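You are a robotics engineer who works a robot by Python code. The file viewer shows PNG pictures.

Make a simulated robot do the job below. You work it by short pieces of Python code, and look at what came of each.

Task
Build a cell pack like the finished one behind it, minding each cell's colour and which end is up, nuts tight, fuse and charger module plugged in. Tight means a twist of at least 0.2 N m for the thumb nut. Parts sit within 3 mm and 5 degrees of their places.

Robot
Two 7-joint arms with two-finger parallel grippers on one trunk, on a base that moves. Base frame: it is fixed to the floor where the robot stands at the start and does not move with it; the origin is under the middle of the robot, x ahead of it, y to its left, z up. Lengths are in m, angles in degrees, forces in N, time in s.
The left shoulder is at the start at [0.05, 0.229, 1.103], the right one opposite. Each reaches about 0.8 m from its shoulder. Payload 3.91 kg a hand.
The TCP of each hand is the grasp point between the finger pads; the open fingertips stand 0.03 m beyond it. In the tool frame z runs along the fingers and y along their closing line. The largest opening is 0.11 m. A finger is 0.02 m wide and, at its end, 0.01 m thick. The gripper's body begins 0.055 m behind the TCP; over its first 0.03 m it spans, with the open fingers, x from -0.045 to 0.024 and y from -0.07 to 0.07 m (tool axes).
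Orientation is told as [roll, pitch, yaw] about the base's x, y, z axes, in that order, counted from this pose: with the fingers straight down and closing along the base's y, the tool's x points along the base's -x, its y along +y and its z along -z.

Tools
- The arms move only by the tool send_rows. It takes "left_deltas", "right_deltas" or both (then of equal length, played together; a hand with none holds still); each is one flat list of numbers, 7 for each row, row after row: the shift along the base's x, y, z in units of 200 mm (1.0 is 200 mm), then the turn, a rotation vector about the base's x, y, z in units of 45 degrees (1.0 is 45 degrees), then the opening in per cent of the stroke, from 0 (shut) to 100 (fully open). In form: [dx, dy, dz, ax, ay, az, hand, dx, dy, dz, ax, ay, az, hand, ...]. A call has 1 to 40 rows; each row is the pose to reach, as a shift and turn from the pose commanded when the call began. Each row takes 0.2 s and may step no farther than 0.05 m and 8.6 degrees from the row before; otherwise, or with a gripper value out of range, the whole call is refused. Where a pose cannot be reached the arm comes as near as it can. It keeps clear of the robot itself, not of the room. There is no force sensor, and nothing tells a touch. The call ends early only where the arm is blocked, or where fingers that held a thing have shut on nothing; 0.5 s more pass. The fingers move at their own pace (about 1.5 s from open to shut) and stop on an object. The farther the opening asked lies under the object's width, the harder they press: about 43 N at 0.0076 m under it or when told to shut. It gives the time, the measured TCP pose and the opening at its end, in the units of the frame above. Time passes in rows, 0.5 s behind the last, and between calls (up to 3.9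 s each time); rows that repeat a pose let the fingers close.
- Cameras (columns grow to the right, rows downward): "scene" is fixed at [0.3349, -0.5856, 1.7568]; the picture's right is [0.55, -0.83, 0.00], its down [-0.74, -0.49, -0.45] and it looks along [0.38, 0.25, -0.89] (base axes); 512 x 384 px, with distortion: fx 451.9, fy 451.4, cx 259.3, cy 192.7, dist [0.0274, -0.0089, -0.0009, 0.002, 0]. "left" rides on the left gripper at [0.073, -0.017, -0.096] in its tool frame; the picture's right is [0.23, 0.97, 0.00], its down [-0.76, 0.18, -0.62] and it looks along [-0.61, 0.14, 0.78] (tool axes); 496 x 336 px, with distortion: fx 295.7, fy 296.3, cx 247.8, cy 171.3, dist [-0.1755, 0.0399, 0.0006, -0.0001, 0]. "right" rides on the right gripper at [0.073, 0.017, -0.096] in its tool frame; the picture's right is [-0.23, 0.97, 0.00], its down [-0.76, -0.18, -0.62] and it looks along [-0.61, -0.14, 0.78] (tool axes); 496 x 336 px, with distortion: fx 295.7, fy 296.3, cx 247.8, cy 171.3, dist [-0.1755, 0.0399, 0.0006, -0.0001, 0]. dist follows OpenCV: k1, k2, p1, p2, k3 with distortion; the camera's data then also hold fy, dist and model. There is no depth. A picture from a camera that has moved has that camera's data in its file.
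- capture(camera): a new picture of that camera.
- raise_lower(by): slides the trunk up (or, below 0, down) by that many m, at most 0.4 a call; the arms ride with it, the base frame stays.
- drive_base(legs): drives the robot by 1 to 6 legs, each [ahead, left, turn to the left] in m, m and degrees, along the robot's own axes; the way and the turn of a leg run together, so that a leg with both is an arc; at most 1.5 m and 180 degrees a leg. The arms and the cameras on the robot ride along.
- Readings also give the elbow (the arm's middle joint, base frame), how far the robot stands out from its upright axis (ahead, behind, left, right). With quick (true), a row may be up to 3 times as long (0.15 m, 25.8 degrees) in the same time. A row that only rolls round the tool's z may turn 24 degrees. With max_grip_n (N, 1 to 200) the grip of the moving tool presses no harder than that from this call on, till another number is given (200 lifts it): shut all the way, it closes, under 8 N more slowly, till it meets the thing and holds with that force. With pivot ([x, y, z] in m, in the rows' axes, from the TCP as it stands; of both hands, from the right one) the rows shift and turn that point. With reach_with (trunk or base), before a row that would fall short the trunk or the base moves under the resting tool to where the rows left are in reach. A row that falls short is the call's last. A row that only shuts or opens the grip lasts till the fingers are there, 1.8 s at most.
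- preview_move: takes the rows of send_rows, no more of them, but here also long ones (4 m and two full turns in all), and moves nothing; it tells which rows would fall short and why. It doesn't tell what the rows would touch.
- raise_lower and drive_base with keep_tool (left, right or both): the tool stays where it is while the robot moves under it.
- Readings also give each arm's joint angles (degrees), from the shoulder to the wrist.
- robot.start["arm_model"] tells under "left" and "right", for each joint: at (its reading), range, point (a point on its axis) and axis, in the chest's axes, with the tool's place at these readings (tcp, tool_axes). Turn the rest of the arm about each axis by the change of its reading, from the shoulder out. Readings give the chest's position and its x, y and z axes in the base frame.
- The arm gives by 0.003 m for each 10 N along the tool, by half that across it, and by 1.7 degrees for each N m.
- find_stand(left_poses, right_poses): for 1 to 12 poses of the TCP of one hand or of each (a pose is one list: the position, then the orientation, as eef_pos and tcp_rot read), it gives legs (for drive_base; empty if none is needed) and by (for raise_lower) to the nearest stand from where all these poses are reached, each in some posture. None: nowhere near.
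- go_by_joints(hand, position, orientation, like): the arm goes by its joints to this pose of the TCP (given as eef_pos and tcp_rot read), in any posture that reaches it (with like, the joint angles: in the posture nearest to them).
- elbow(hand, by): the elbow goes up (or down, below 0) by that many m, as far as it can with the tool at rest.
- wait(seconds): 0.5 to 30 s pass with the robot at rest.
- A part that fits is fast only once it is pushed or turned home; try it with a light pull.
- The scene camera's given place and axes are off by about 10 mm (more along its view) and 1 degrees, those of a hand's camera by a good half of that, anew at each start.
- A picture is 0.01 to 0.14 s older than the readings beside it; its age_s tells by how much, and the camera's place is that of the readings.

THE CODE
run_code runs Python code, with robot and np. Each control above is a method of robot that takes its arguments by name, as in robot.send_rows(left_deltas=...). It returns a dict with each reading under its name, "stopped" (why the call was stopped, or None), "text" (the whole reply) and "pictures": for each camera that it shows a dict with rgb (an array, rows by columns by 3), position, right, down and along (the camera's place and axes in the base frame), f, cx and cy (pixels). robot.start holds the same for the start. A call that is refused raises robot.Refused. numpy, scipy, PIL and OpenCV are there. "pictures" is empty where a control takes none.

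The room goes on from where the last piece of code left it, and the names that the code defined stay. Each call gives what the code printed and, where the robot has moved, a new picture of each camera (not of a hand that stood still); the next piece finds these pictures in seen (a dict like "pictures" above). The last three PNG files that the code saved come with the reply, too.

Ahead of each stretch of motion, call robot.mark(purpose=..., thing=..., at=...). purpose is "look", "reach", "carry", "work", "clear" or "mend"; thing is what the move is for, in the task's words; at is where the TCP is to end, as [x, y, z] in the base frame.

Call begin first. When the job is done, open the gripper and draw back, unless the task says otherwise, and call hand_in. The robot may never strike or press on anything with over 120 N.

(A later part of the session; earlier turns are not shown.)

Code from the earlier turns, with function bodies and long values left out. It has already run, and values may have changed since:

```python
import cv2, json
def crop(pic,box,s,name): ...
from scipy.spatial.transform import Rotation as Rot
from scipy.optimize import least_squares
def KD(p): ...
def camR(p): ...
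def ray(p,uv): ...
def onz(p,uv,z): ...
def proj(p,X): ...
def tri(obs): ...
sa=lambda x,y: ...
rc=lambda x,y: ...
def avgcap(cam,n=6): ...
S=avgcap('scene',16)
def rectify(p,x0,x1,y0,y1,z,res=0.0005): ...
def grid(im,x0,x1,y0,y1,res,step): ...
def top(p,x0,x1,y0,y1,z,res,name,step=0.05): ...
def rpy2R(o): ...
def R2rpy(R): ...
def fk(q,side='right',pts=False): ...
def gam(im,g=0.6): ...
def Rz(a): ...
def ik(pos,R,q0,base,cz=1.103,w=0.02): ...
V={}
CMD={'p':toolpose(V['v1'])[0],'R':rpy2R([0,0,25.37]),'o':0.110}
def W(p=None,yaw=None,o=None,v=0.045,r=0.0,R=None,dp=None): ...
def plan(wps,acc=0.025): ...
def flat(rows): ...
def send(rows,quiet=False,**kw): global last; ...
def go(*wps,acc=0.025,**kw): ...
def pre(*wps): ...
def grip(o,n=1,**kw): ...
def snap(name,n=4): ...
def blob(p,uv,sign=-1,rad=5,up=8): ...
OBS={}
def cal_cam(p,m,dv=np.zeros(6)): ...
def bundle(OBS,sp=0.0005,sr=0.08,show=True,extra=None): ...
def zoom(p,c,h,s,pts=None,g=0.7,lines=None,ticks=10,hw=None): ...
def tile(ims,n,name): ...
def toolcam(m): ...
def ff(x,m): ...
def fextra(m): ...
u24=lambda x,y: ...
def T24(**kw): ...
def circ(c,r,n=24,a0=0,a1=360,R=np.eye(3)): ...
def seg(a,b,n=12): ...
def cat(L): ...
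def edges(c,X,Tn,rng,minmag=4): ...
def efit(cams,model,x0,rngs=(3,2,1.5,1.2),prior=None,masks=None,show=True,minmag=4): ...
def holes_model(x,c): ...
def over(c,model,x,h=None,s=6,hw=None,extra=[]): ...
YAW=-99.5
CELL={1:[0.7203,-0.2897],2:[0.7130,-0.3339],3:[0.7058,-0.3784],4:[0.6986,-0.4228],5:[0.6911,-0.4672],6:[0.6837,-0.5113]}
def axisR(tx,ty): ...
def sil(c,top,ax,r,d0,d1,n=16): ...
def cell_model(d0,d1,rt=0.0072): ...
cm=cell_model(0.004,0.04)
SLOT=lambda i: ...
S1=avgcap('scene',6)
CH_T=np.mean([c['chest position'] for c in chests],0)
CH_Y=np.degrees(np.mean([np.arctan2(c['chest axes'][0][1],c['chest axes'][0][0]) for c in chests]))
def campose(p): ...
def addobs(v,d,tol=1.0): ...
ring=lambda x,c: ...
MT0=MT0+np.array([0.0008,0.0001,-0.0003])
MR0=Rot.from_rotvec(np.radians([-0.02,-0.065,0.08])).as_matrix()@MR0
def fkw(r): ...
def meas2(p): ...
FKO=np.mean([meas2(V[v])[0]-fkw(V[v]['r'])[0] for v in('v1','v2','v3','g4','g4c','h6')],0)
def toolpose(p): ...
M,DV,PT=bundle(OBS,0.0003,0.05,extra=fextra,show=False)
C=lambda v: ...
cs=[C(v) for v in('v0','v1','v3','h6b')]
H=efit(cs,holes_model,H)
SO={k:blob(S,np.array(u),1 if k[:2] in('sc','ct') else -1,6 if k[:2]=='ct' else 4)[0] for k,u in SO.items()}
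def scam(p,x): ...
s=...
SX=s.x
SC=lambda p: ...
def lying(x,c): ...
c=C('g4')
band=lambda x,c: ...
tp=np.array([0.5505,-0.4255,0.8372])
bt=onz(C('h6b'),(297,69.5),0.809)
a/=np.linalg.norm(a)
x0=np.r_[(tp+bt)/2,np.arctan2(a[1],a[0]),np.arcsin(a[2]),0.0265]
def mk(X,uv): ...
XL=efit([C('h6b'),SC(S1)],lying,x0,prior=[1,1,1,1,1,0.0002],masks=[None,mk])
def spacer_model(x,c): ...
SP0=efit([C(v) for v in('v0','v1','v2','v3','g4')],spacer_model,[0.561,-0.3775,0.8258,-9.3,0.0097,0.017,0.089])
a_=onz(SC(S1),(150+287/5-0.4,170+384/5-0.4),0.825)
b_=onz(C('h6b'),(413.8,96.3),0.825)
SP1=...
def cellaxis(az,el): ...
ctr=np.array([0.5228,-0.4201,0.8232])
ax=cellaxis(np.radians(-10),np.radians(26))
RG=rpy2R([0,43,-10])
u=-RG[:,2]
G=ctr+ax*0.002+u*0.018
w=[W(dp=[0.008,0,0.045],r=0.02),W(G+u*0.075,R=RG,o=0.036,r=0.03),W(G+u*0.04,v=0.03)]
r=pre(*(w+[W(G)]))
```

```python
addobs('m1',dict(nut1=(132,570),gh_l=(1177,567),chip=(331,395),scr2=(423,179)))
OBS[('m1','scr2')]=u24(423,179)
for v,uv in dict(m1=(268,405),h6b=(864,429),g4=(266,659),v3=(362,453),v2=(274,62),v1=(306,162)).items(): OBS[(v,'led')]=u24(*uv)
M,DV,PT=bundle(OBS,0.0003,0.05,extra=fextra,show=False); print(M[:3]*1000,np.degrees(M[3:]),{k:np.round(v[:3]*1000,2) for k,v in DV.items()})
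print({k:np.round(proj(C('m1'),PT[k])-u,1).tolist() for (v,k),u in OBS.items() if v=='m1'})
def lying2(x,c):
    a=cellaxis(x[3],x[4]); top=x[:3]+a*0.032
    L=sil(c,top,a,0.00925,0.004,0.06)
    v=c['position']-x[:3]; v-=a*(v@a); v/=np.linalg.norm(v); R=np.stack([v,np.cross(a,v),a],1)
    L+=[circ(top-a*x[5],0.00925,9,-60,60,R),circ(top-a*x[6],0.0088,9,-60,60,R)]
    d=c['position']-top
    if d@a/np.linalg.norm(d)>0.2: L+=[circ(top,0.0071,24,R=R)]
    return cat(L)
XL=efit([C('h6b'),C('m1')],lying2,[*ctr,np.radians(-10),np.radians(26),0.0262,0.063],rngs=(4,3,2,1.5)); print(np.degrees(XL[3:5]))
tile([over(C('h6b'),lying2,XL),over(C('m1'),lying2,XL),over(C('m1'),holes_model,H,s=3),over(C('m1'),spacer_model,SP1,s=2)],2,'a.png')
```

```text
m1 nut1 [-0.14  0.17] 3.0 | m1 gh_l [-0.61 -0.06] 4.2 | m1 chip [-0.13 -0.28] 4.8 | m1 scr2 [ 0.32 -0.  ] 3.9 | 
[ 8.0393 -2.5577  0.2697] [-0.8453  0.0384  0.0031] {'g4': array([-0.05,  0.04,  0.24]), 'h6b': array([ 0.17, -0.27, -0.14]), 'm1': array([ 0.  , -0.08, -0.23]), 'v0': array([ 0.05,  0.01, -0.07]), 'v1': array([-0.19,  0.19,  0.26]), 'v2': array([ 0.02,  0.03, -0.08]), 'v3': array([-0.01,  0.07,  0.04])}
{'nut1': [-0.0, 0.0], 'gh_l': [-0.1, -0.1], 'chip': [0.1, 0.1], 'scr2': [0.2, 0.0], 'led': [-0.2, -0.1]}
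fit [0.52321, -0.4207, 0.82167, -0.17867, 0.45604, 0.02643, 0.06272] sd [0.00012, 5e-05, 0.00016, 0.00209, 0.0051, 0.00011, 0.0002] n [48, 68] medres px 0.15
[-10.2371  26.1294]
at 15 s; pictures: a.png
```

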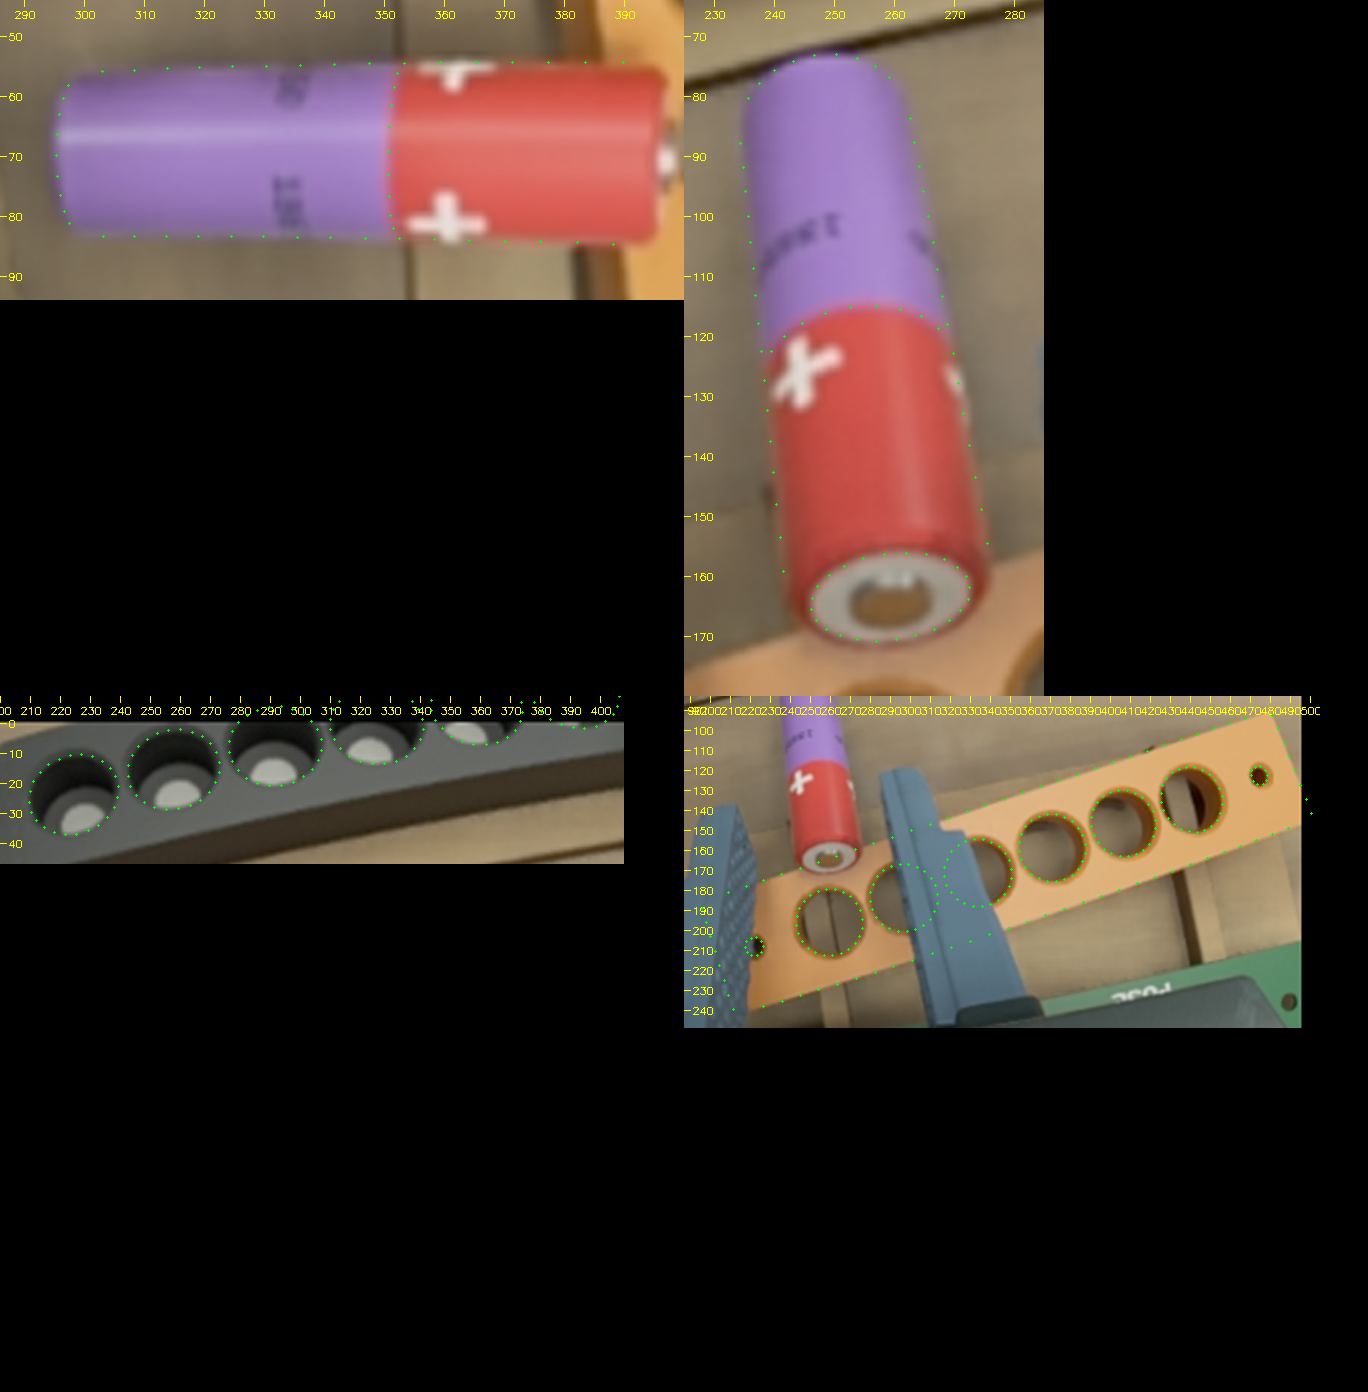

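```python
err=C('m1')['tool'][0]-CMD['p']
G=XL[:3]+u*0.020
robot.mark(purpose='mend',thing='purple cell',at=G.tolist())
r=go(W(G-err,v=0.02))
p=snap('m2'); print('off',(toolpose(p)[0]-G)*1000)
if not r['stopped'] and np.linalg.norm(toolpose(p)[0]-G)<0.003:
    grip(0.0); p=snap('m3')
crop(V['m2'],(100,0,400,260),3,'a.png'); crop(p,(100,0,400,260),3,'b.png')
```

```text
t 16.0 rows 3   cmd [ 0.5376 -0.4214  0.8365] [ -0.  43. -10.] | pos [0.5362, -0.4235, 0.8361] [0.1, 43.2, -10.0] open 0.0345 q [-66.0, 117.2, 22.9, 71.7, -41.5, 92.3, -158.4] elb [0.4236, -0.5, 1.1496] chest [0.0357, -0.1352, 1.1045]
m2 cam-tool [ 0.5358 -0.4234  0.8352] [  0.1   43.24 -10.05] minus cmd mm [-1.8 -2.  -1.4]
off [-0.8071 -0.3535 -1.14  ]
t 16.7 rows 1   cmd [ 0.5376 -0.4214  0.8365] [ -0.  43. -10.] | pos [0.5356, -0.4228, 0.8356] [0.1, 43.2, -10.0] open 0.0171 q [-66.2, 117.4, 23.0, 71.5, -41.3, 92.4, -158.4] elb [0.4259, -0.5033, 1.1496] chest [0.0357, -0.1351, 1.1045]
m3 cam-tool [ 0.5362 -0.4226  0.835 ] [  0.06  43.31 -10.09] minus cmd mm [-1.4 -1.1 -1.6]
at 17 s; pictures: scene, right, a.png, b.png
```

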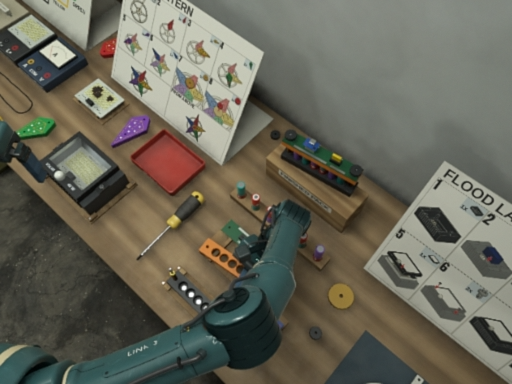

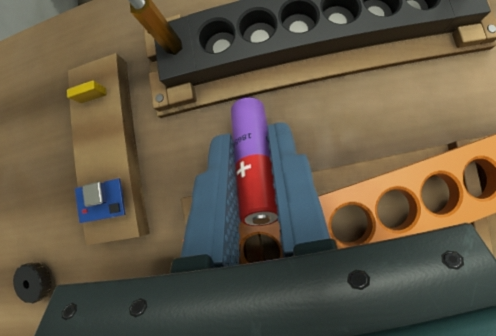

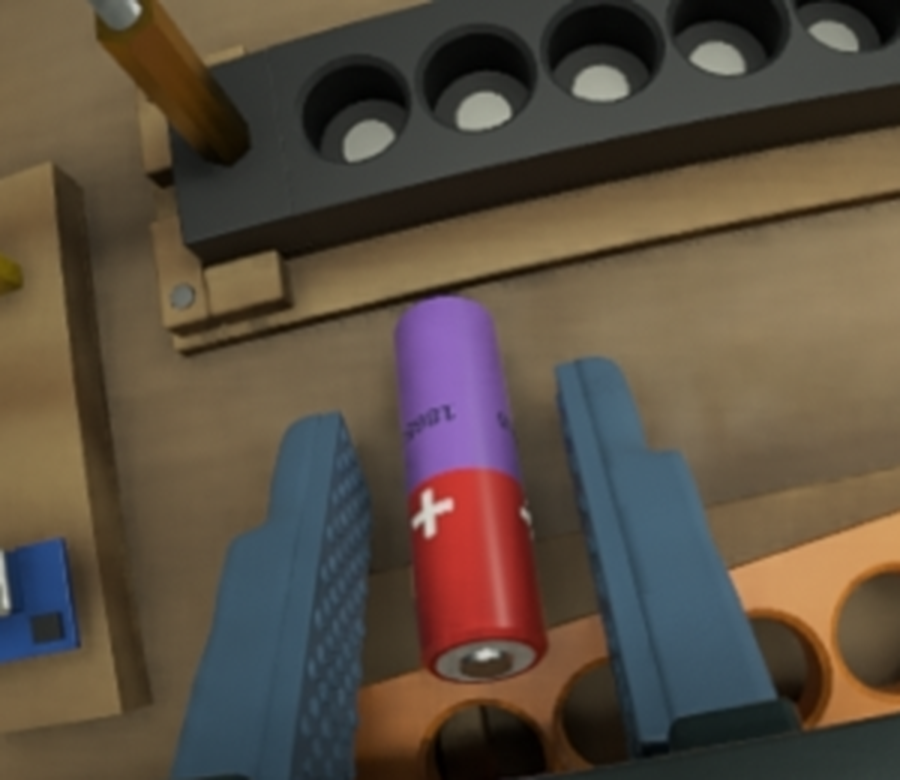

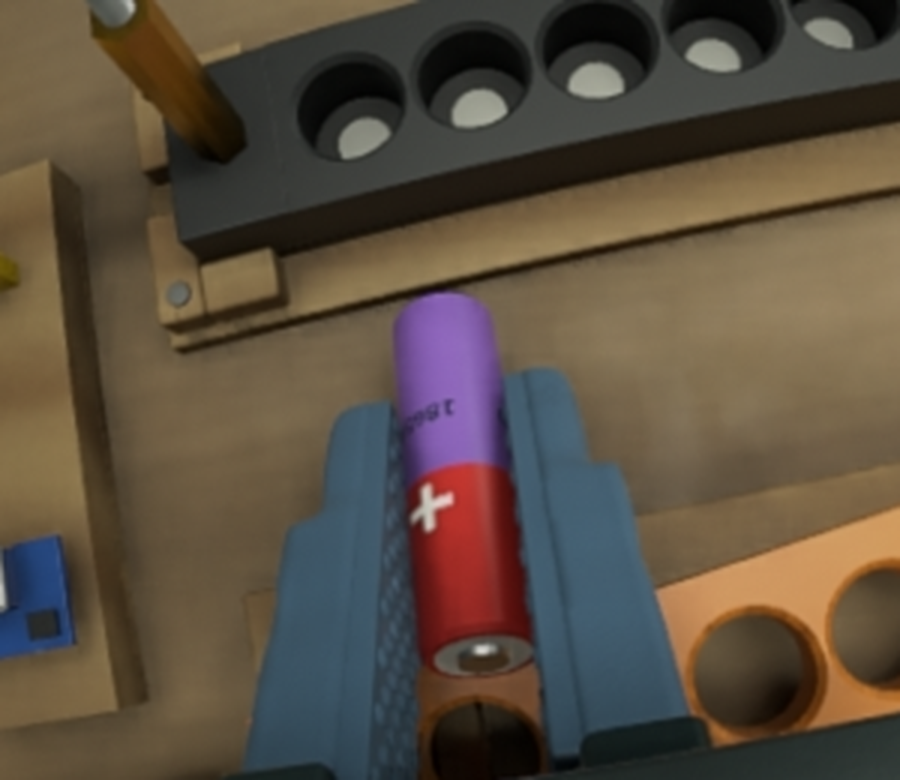

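```python
def localize(v,model,x,masks=None,rngs=(3,2,1.5,1.2),pr=(0.001,0.06)):
    c=cal_cam(V[v],M); t=c['tool'][0]
    def m(y,c_):
        X,T=model(x,c_); R=Rot.from_rotvec(y[3:]).as_matrix(); return (X-t-y[:3])@R+t,T@R
    y=efit([c],m,np.zeros(6),rngs=rngs,prior=[pr[0]]*3+[np.radians(pr[1])]*3,masks=masks,show=False); DV[v]=y
    print(v,'loc mm',np.round(y[:3]*1000,2),'deg',np.round(np.degrees(y[3:]),2),'n',int(efit.E[0][2].sum()))
H=efit([C(v) for v in('v0','v1','v3','h6b','m1')],holes_model,H)
for v in('m2','m3'): localize(v,holes_model,H,pr=(0.0004,0.05))
XL2=efit([C('h6b'),C('m1'),C('m2')],lying2,XL,rngs=(2,1.5,1.2)); print(np.degrees(XL2[3:5]))
def notfinger(c,o):
    tc=toolcam(M); poly=[cv2.convexHull(proj(tc,[[sx*0.0102,s*(o/2+0.0003+ty),z] for sx in(1,-1) for ty in(0,0.014) for z in(0.0305,-0.04)]).astype(np.float32)) for s in(1,-1)]
    return lambda X,uv:np.array([all(cv2.pointPolygonTest(P_,(float(a),float(b)),True)<-1.0 for P_ in poly) and b<283-0.14*a for a,b in uv])
XL3=efit([C('m3')],lying2,XL2,rngs=(2,1.5,1.2),prior=[0.0005,0.001,0.0005,0.02,0.005,1e-5,1e-5],masks=[notfinger(C('m3'),0.0171)]); print(np.degrees(XL3[3:5]))
t,R=C('m3')['tool']; cin=R.T@(XL3[:3]-t); ain=R.T@cellaxis(*XL3[3:5]); print(cin*1000,ain,np.degrees(np.arctan2(ain[0],-ain[2])))
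tilt=np.degrees(np.arctan2(ain[0],-ain[2]))
RP=rpy2R([0,tilt,-9.5]); print(RP@ain)
s2=SLOT(2); hov=s2+[0,0,0.006+0.032]-RP@cin; print(hov)
w=[W(dp=[0,0,0.045],v=0.025,r=0.03),W(hov+[0,0,0.03],R=RP,v=0.035,r=0.02),W(hov,v=0.02)]
pre(*(w+[W(hov-[0,0,0.02])]))
tile([over(C('m3'),lying2,XL3),over(C('m2'),lying2,XL2)],2,'a.png')
```

```text
fit [0.46621, -0.3615, 0.82234, -9.48369, 0.02194, 0.0097] sd [4e-05, 4e-05, 6e-05, 0.06354, 2e-05, 3e-05] n [139, 110, 122, 60, 78] medres px 0.23
m2 loc mm [-0.02  0.13 -0.2 ] deg [0.01 0.   0.02] n 85
m3 loc mm [ 0.27 -0.04 -0.27] deg [-0.    0.01  0.  ] n 82
fit [0.52305, -0.42067, 0.82149, -0.17928, 0.45033, 0.02637, 0.06248] sd [8e-05, 4e-05, 0.00013, 0.00157, 0.00413, 8e-05, 0.00016] n [47, 71, 66] medres px 0.18
[-10.2717  25.8018]
fit [0.52295, -0.42002, 0.82143, -0.17842, 0.454, 0.02637, 0.06248] sd [8e-05, 9e-05, 0.00034, 0.00333, 0.00442, 1e-05, 1e-05] n [38] medres px 0.18
[-10.2228  26.0121]
[ 0.8888  0.1538 19.11  ] [-0.3531 -0.0011 -0.9356] -20.67478437794402
[-0.0002 -0.0011  1.    ]
[ 0.4658 -0.3281  0.8785]
right hand would fall short: row 13 (row 13: joint 4 at its end (1 is at the shoulder); short by 0.005 m and 1.0 degrees; another posture of the arm reaches the last pose; with reach_with the robot looks for a place from which the rows are in reach)
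at 17 s; pictures: scene, a.png
```

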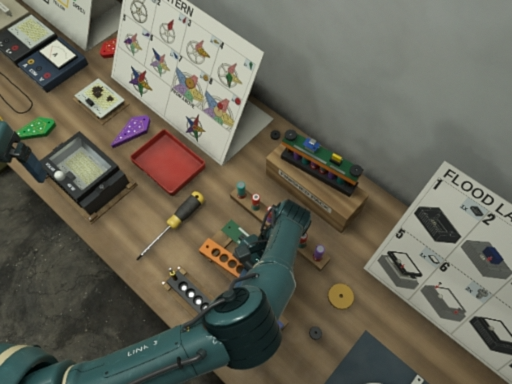

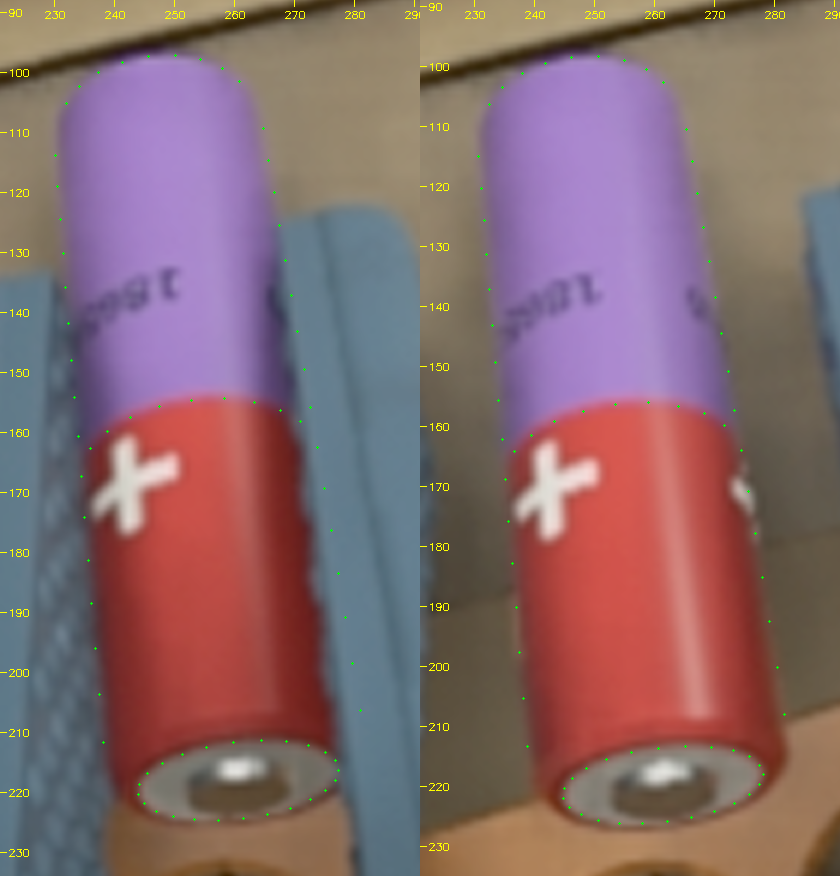

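```python
RP=rpy2R([0,tilt,-40])
hov=s2+[0,0,0.006+0.032]-RP@cin
E0=np.array([-0.0005,-0.0007,0])
w=[W(dp=[0,0,0.045],v=0.025,r=0.03),W(hov-E0+[0,0,0.028],R=RP,v=0.035,r=0.02),W(hov-E0,v=0.02)]
if 'every row' in pre(*(w+[W(hov-[0,0,0.02])]))['text']:
    robot.mark(purpose='carry',thing='purple cell',at=(hov-[0,0,0.019]).tolist())
    go(*w,acc=0.015); p=snap('m4'); crop(p,(0,0,496,336),2.4,'a.png')
    def inhand(x,c):
        t,R=c['tool']; a=R@ain; return lying2(np.r_[t+R@cin,np.arctan2(a[1],a[0]),np.arcsin(a[2]),XL3[5:]],c)
    tile([over(C('m4'),inhand,None,s=5),over(C('m4'),holes_model,H,s=4)],2,'b.png')
```

```text
every row is in reach
t 20.1 rows 15   cmd [ 0.4675 -0.3246  0.8785] [ -0.   -20.67 -40.  ] | pos [0.4667, -0.3246, 0.8771] [0.1, -20.4, -39.8] open 0.0171 q [-31.6, 108.7, 13.4, 140.5, -111.9, 77.7, -50.5] elb [0.3686, -0.5512, 1.1818] chest [0.0343, -0.1343, 1.1032]
m4 cam-tool [ 0.4669 -0.3257  0.8769] [  0.03 -20.37 -39.75] minus cmd mm [-0.6 -1.1 -1.6]
at 20 s; pictures: scene, right, a.png, b.png
```

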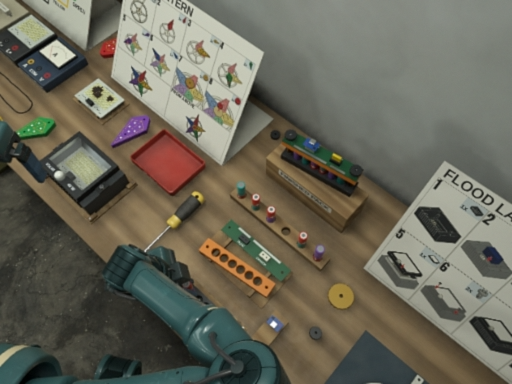

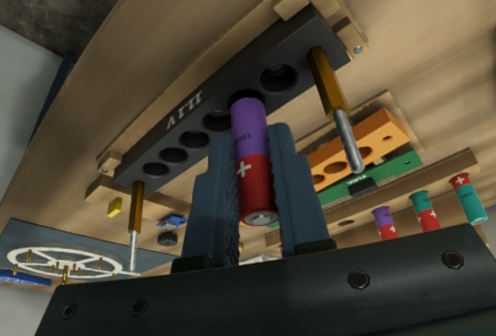

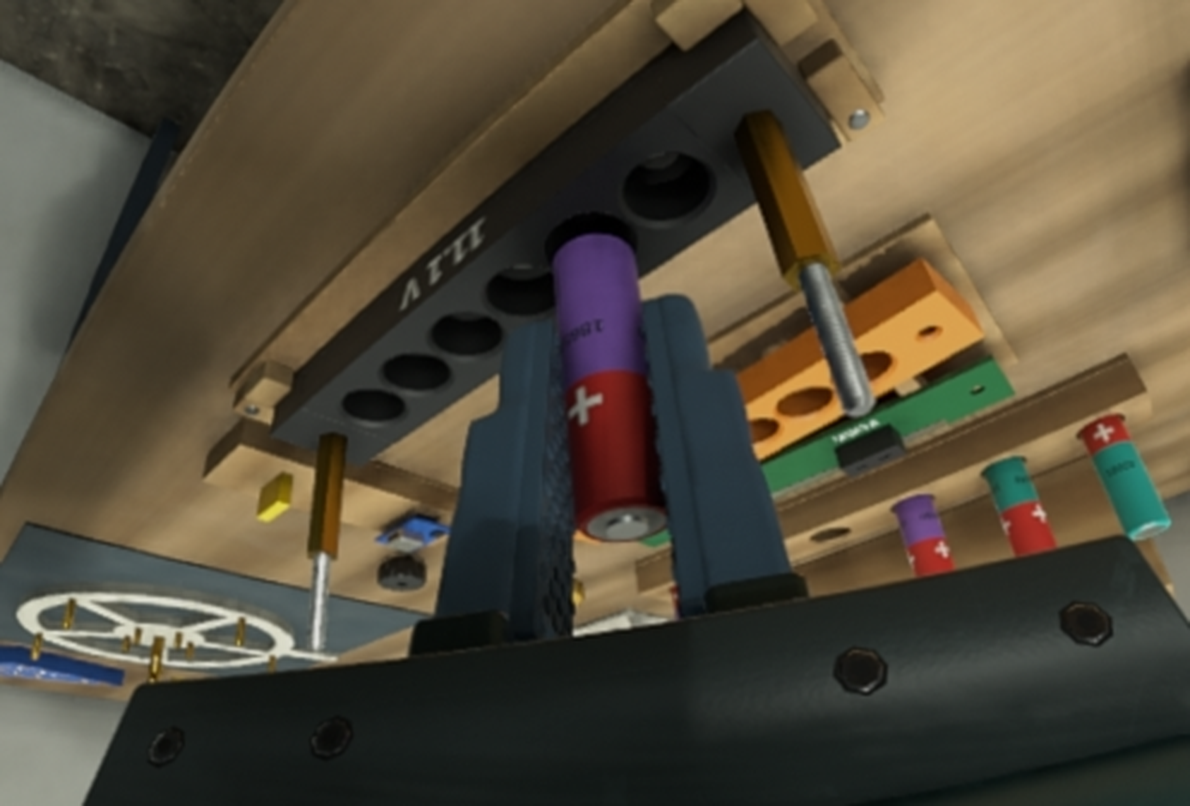

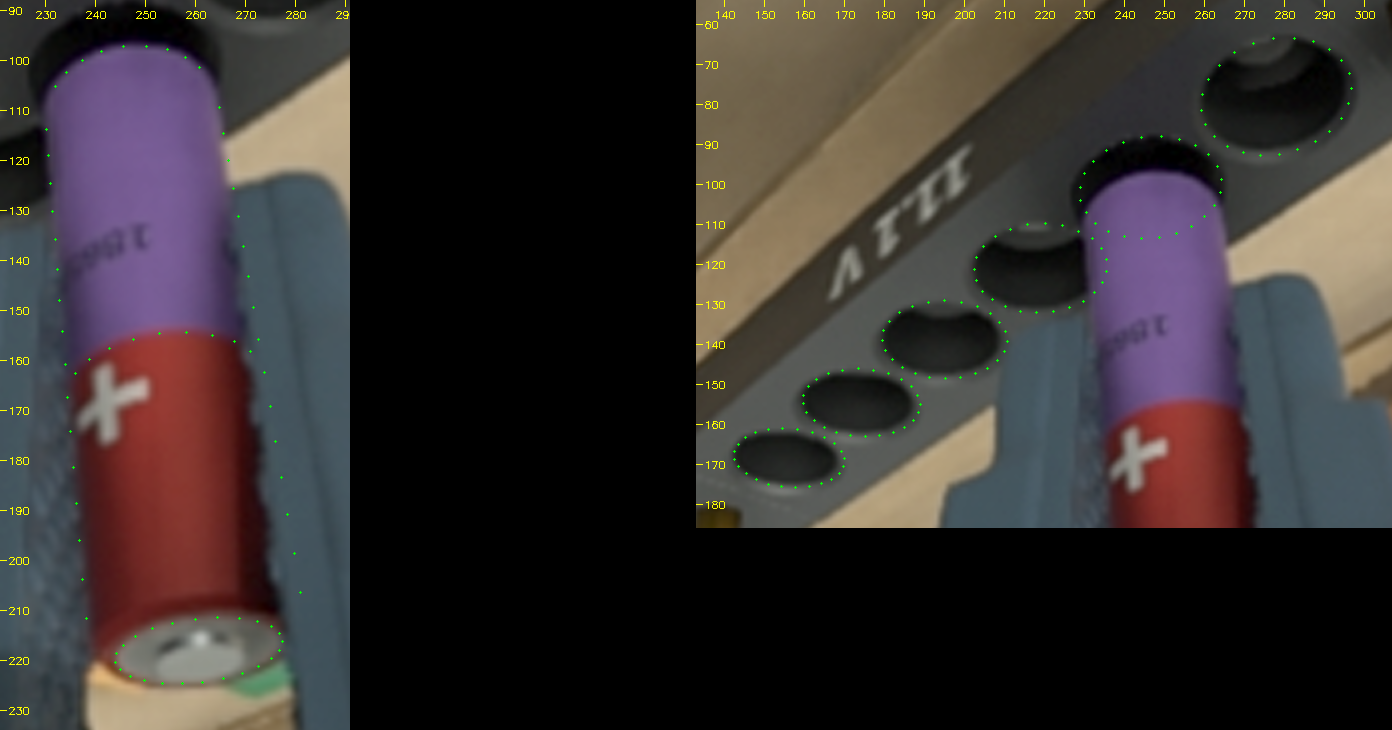

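```python
def nothull(pts,m=1.5):
    P_=cv2.convexHull(np.array(pts,np.float32)); return lambda X,uv:np.array([cv2.pointPolygonTest(P_,(float(a),float(b)),True)<-m for a,b in uv])
def AND(*fs): return lambda X,uv:np.all([f(X,uv) for f in fs],0)
def holder_model(x,c):
    B=Rz(x[3]); L=[circ(x[:3]+B@[0,(2.5-i)*0.022,0],x[5]) for i in range(6)]
    for s in(1,-1): L+=sil(c,x[:3]+B@[0,s*x[4],0.066],np.array([0,0,1.]),x[6],0.004,0.022,10)
    w,l=x[7],x[8]; cs_=[x[:3]+B@[a*w,b*l,x[9]] for a,b in((1,1),(1,-1),(-1,-1),(-1,1))]
    return cat(L+[seg(cs_[i]*0.95+cs_[(i+1)%4]*0.05,cs_[i]*0.05+cs_[(i+1)%4]*0.95,30 if i%2==0 else 8) for i in range(4)])
HH=np.r_[H[:4],0.078,H[5],0.0025,0.017,0.089,0.0003]
mk4=AND(notfinger(None,0.0171),nothull(proj(C('m4'),inhand(None,C('m4'))[0])))
vs=('v0','v1','v3','h6b','m1','m2','m4'); mks=[None,None,None,notfinger(None,0),None,None,mk4]
for it in range(2):
    localize('m4',holder_model,HH,masks=[mk4],pr=(0.0005,0.05))
    HH=efit([C(v) for v in vs],holder_model,HH,masks=mks,rngs=(2,1.5,1.2))
H[:4]=HH[:4]; s2=SLOT(2)
t,R=C('m4')['tool']; bot=t+R@(cin-ain*0.032); print('bottom-slot mm',(bot-s2)*1000,'axis',R@ain)
tile([over(C('m4'),holder_model,HH,s=4)],1,'b.png')
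d=s2-bot
if np.linalg.norm(d[:2])<0.003:
    go(W(dp=[d[0],d[1],-0.002],v=0.004),W(dp=[0,0,0.809-bot[2]+0.002],v=0.006))
    p=snap('m5'); crop(p,(0,0,496,336),2.4,'a.png')
    localize('m5',holder_model,HH,masks=[mk4],pr=(0.0005,0.05))
    t,R=C('m5')['tool']; bot=t+R@(cin-ain*0.032); print('bottom-slot mm',(bot-s2)*1000,'axis',R@ain)
    tile([over(C('m5'),inhand,None,s=5)],1,'c.png')
```

```text
m4 loc mm [-1.14  0.62  0.16] deg [-0.34 -1.42 -0.11] n 190
fit [0.46612, -0.36153, 0.82224, -9.47203, 0.07805, 0.00964, 0.00241, 0.01698, 0.08918, 0.00114] sd [2e-05, 2e-05, 4e-05, 0.02382, 4e-05, 2e-05, 4e-05, 2e-05, 5e-05, 5e-05] n [249, 223, 191, 90, 120, 126, 191] medres px 0.22
m4 loc mm [-0.08  0.2   0.38] deg [ 0.04 -0.32  0.1 ] n 189
fit [0.46613, -0.3616, 0.82222, -9.49495, 0.07809, 0.00956, 0.00238, 0.01695, 0.08913, 0.00115] sd [2e-05, 2e-05, 4e-05, 0.02264, 5e-05, 2e-05, 4e-05, 2e-05, 5e-05, 5e-05] n [247, 227, 190, 87, 117, 130, 192] medres px 0.21
bottom-slot mm [0.0254 0.1547 4.9009] axis [-0.0026 -0.0054  1.    ]
t 21.2 rows 4   cmd [ 0.4675 -0.3247  0.8604] [ -0.   -20.67 -40.  ] | pos [0.4669, -0.3247, 0.8603] [0.1, -20.4, -39.8] open 0.0171 q [-36.7, 110.3, 14.0, 139.7, -115.0, 74.9, -47.9] elb [0.3751, -0.5433, 1.1787] chest [0.0342, -0.1343, 1.1032]
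m5 cam-tool [ 0.4666 -0.3253  0.86  ] [ -0.   -20.34 -39.71] minus cmd mm [-0.8 -0.6 -0.4]
m5 loc mm [-0.12  0.44  0.19] deg [ 0.05 -0.03  0.02] n 147
bottom-slot mm [ -0.58     0.792  -12.2895] axis [ 0.0033 -0.0053  1.    ]
at 21 s; pictures: scene, right, b.png, a.png, c.png
```

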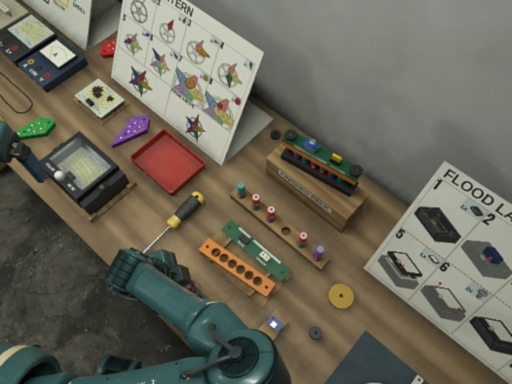

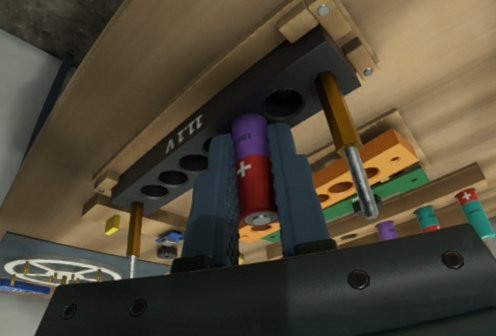

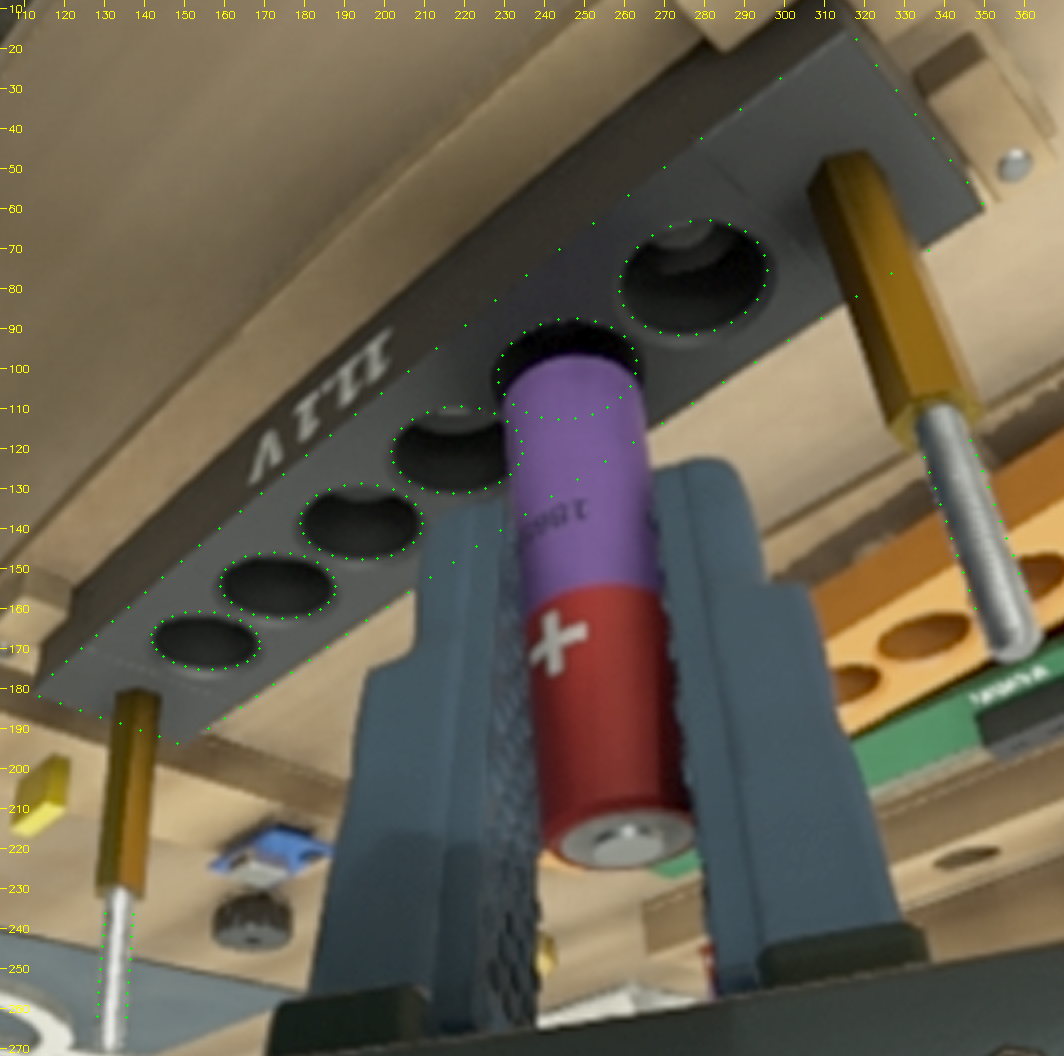

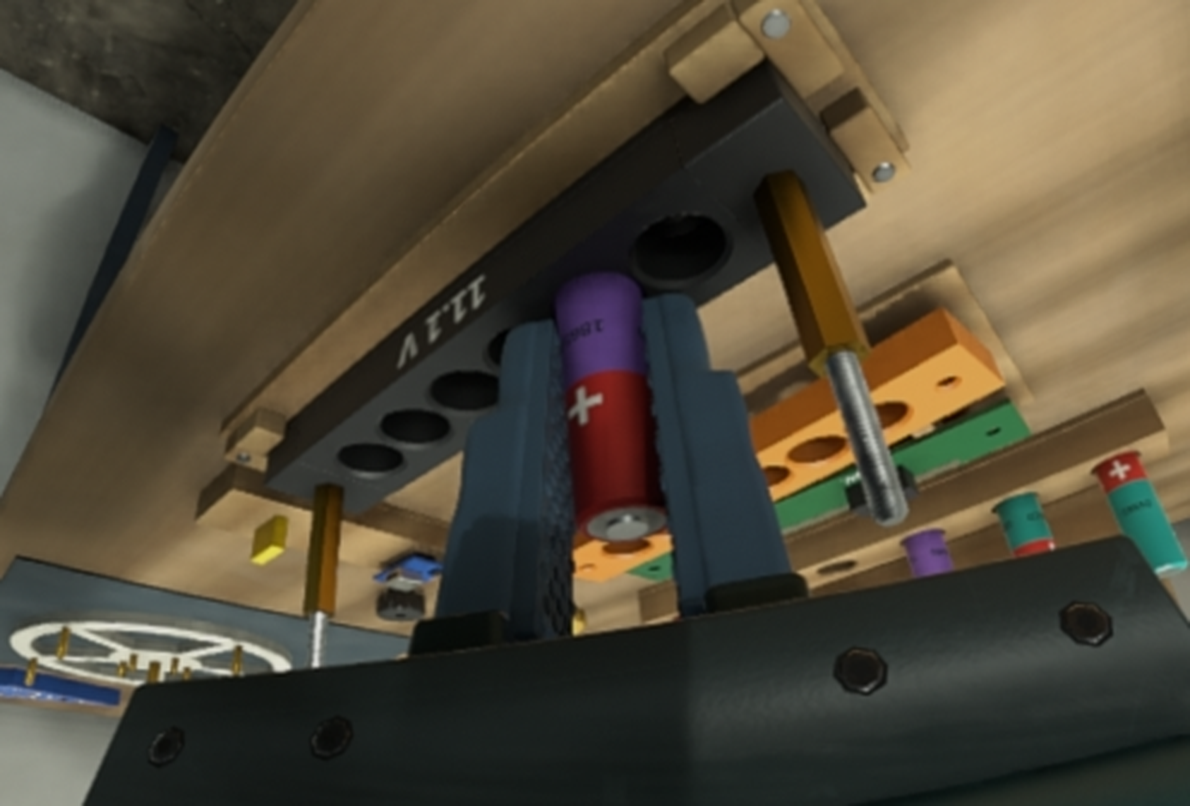

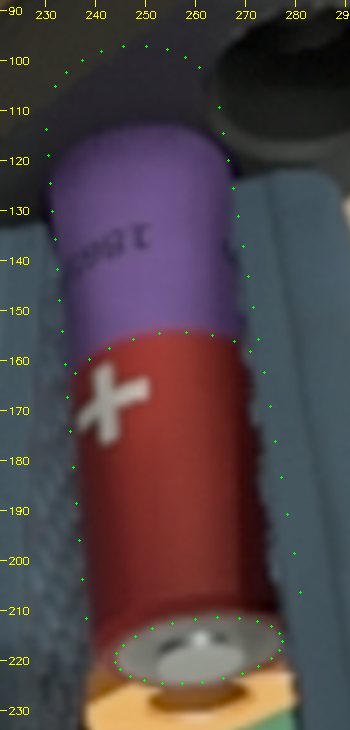

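```python
zs=np.linspace(0.805,0.83,51); e=[np.linalg.norm((onz(C('m4'),u24(831,533),z)-PT['c4'])[:2]) for z in zs]; print('rack top',zs[np.argmin(e)],min(e))
print('finished pack near corners',onz(SC(S),sa(592,190),0.878),onz(SC(S),sa(900,360),0.878))
for k in(2,3,4,5): CELL[k]=PT['c%d'%k][:2]
CELL[6]=T24(v2=(501,354),v3=(695,401))[0][:2]; CELL[1]=T24(v2=(953,170),v1=(634,546))[0][:2]; print(CELL)
E0=np.array([-0.0006,-0.0008,-0.0005]); ZG=0.858
robot.mark(purpose='clear',thing='purple cell',at=(CMD['p']+[0,0,0.07]).tolist())
grip(0.029)
c=np.r_[CELL[3],0]-E0
w=[W(dp=[0,0,0.06],v=0.03),W(dp=[0,0,0.03],r=0.03),W(c+[0,0,0.95],YAW,o=0.036,r=0.04),W(c+[0,0,ZG],v=0.03)]
if 'every row' in pre(*w)['text']:
    robot.mark(purpose='reach',thing='purple cell',at=[*CELL[3],ZG])
    go(*w,acc=0.02); p=snap('g3'); crop(p,(0,0,496,336),2.4,'a.png')
```

```text
rack top 0.8195 0.0015932094133630187
finished pack near corners [ 0.8255 -0.3316  0.878 ] [ 0.8229 -0.5065  0.878 ]
{1: array([ 0.7213, -0.2905]), 2: array([ 0.7132, -0.3349]), 3: array([ 0.706 , -0.3794]), 4: array([ 0.6987, -0.4236]), 5: array([ 0.6913, -0.4679]), 6: array([ 0.6837, -0.5116])}
t 21.8 rows 1   cmd [ 0.4675 -0.3247  0.8604] [ -0.   -20.67 -40.  ] | pos [0.467, -0.3247, 0.8605] [0.1, -20.3, -39.7] open 0.0289 q [-36.6, 110.3, 14.0, 139.6, -115.0, 74.8, -48.0] elb [0.377, -0.5455, 1.1817] chest [0.0342, -0.1343, 1.1032]
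every row is in reach
t 25.0 rows 14   cmd [ 0.7066 -0.3786  0.8585] [  0.    0.  -99.5] | pos [0.7045, -0.3799, 0.8591] [0.2, 0.0, -99.6] open 0.035 q [-63.3, 125.5, 29.8, 66.6, -58.1, 63.6, -58.7] elb [0.4459, -0.4676, 1.172] chest [0.0342, -0.1343, 1.1032]
g3 cam-tool [ 0.7049 -0.3805  0.8587] [  0.19   0.04 -99.55] minus cmd mm [-1.7 -1.9  0.2]
at 25 s; pictures: scene, right, a.png
```

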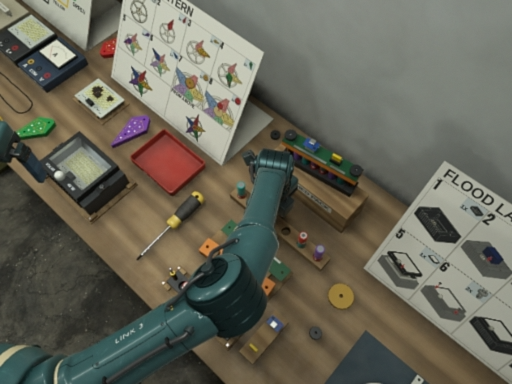

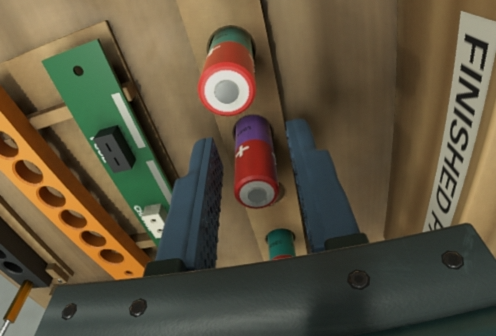

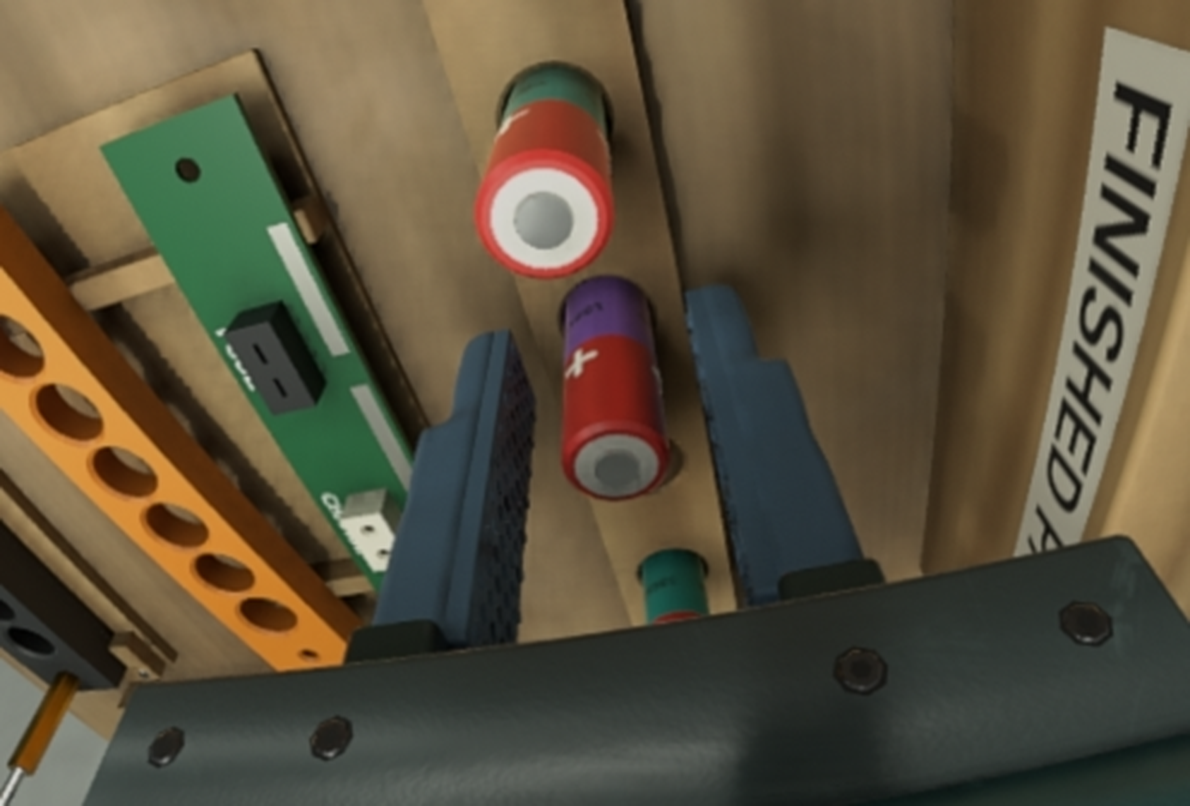

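```python
def stand_model(up=True,bottom=True):
    def m(x,c):
        R=axisR(x[3],x[4]); a=R[:,2]; top=x[:3]
        v=c['position']-top; v-=a*(v@a); v/=np.linalg.norm(v); Rv=np.stack([v,np.cross(a,v),a],1)
        L=[circ(top,0.0071 if up else x[5],32,R=R)]+sil(c,top,a,0.00925,0.004,0.06 if bottom else 0.042,20)
        L+=[circ(top-a*(0.0264 if up else x[6]),0.00925,9,-55,55,Rv)]
        if bottom: L+=[circ(top-a*0.0627,0.0088,11,-65,65,Rv)]
        return cat(L)
    return m
def fit_cell(v,top0,up=True,bottom=True,o=None,prior=(0.002,0.002,0.0003,0.01,0.006),extra=(0.0065,0.0375),mask=None,ep=1e-5):
    c=C(v); mk=notfinger(None,o if o is not None else V[v]['r']['right_opening'])
    if mask: mk=AND(mk,mask)
    x=efit([c],stand_model(up,bottom),[*top0,*extra],rngs=(4,2.5,1.5,1.2),prior=[*prior,ep,ep],masks=[mk])
    t,R=c['tool']; ti=R.T@(x[:3]-t); ai=R.T@axisR(x[3],x[4])[:,2]; print('  in hand top mm',np.round(ti*1000,2),'axis',ai)
    return x,ti,ai
def carry_cell(name,slot,ti,ai,thing):
    sl=SLOT(slot); RP=rpy2R([0,0,YAW]); hov=sl+[0,0,0.007]-RP@(ti-ai*0.064)-E0
    robot.mark(purpose='carry',thing=thing,at=(hov-[0,0,0.02]).tolist())
    w=[W(dp=[0,0,0.022],v=0.02),W([*CMD['p'][:2],0.955],v=0.04,r=0.06),W([*hov[:2],0.955],v=0.04,r=0.022),W(hov,v=0.03)]
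    if 'every row' in pre(*w)['text']:
        r=go(*w,acc=0.015); snap(name); return r
x,ti,ai=fit_cell('g3',[*CELL[3],0.8674,0,0],bottom=False)
grip(0.0); snap('g3c')
x,ti,ai=fit_cell('g3c',x[:5],bottom=False)
ims=[over(C('g3c'),stand_model(True,False),x,s=5)]
if 0.015<last['right_opening']<0.02:
    r=carry_cell('h6x',6,ti,ai,'purple cell'); crop(V['h6x'],(0,0,496,336),2.4,'a.png')
tile(ims,1,'b.png')
```

```text
fit [0.70607, -0.37915, 0.86726, -0.00244, -0.0079, 0.0065, 0.0375] sd [7e-05, 0.00017, 0.0002, 0.00211, 0.00387, 1e-05, 1e-05] n [75] medres px 0.11
  in hand top mm [ 1.53  0.97 -8.51] axis [-0.0075  0.0022 -1.    ]
t 25.8 rows 1   cmd [ 0.7066 -0.3786  0.8585] [  0.    0.  -99.5] | pos [0.7046, -0.3798, 0.859] [0.2, 0.0, -99.5] open 0.017 q [-63.4, 125.5, 29.8, 66.6, -58.1, 63.6, -58.7] elb [0.4459, -0.4676, 1.172] chest [0.0342, -0.1343, 1.1032]
g3c cam-tool [ 0.7047 -0.3805  0.8583] [  0.15   0.01 -99.52] minus cmd mm [-1.9 -1.9 -0.2]
fit [0.70585, -0.3764, 0.87058, 0.00788, 0.02148, 0.0065, 0.0375] sd [0.00012, 0.00031, 0.00036, 0.00948, 0.00651, 1e-05, 1e-05] n [29] medres px 0.15
  in hand top mm [  4.24   0.45 -12.25] axis [ 0.0227  0.0068 -0.9997]
every row is in reach
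t 29.1 rows 13   cmd [ 0.4572 -0.4178  0.8815] [  0.    0.  -99.5] | pos [0.4561, -0.419, 0.881] [0.2, 0.0, -99.5] open 0.017 q [-46.6, 64.9, 51.1, 129.7, -102.3, 101.9, -35.7] elb [0.2337, -0.6126, 1.0125] chest [0.0342, -0.1344, 1.1029]
h6x cam-tool [ 0.4563 -0.4184  0.8808] [  0.17   0.03 -99.52] minus cmd mm [-0.9 -0.7 -0.6]
at 29 s; pictures: scene, right, a.png, b.png
```

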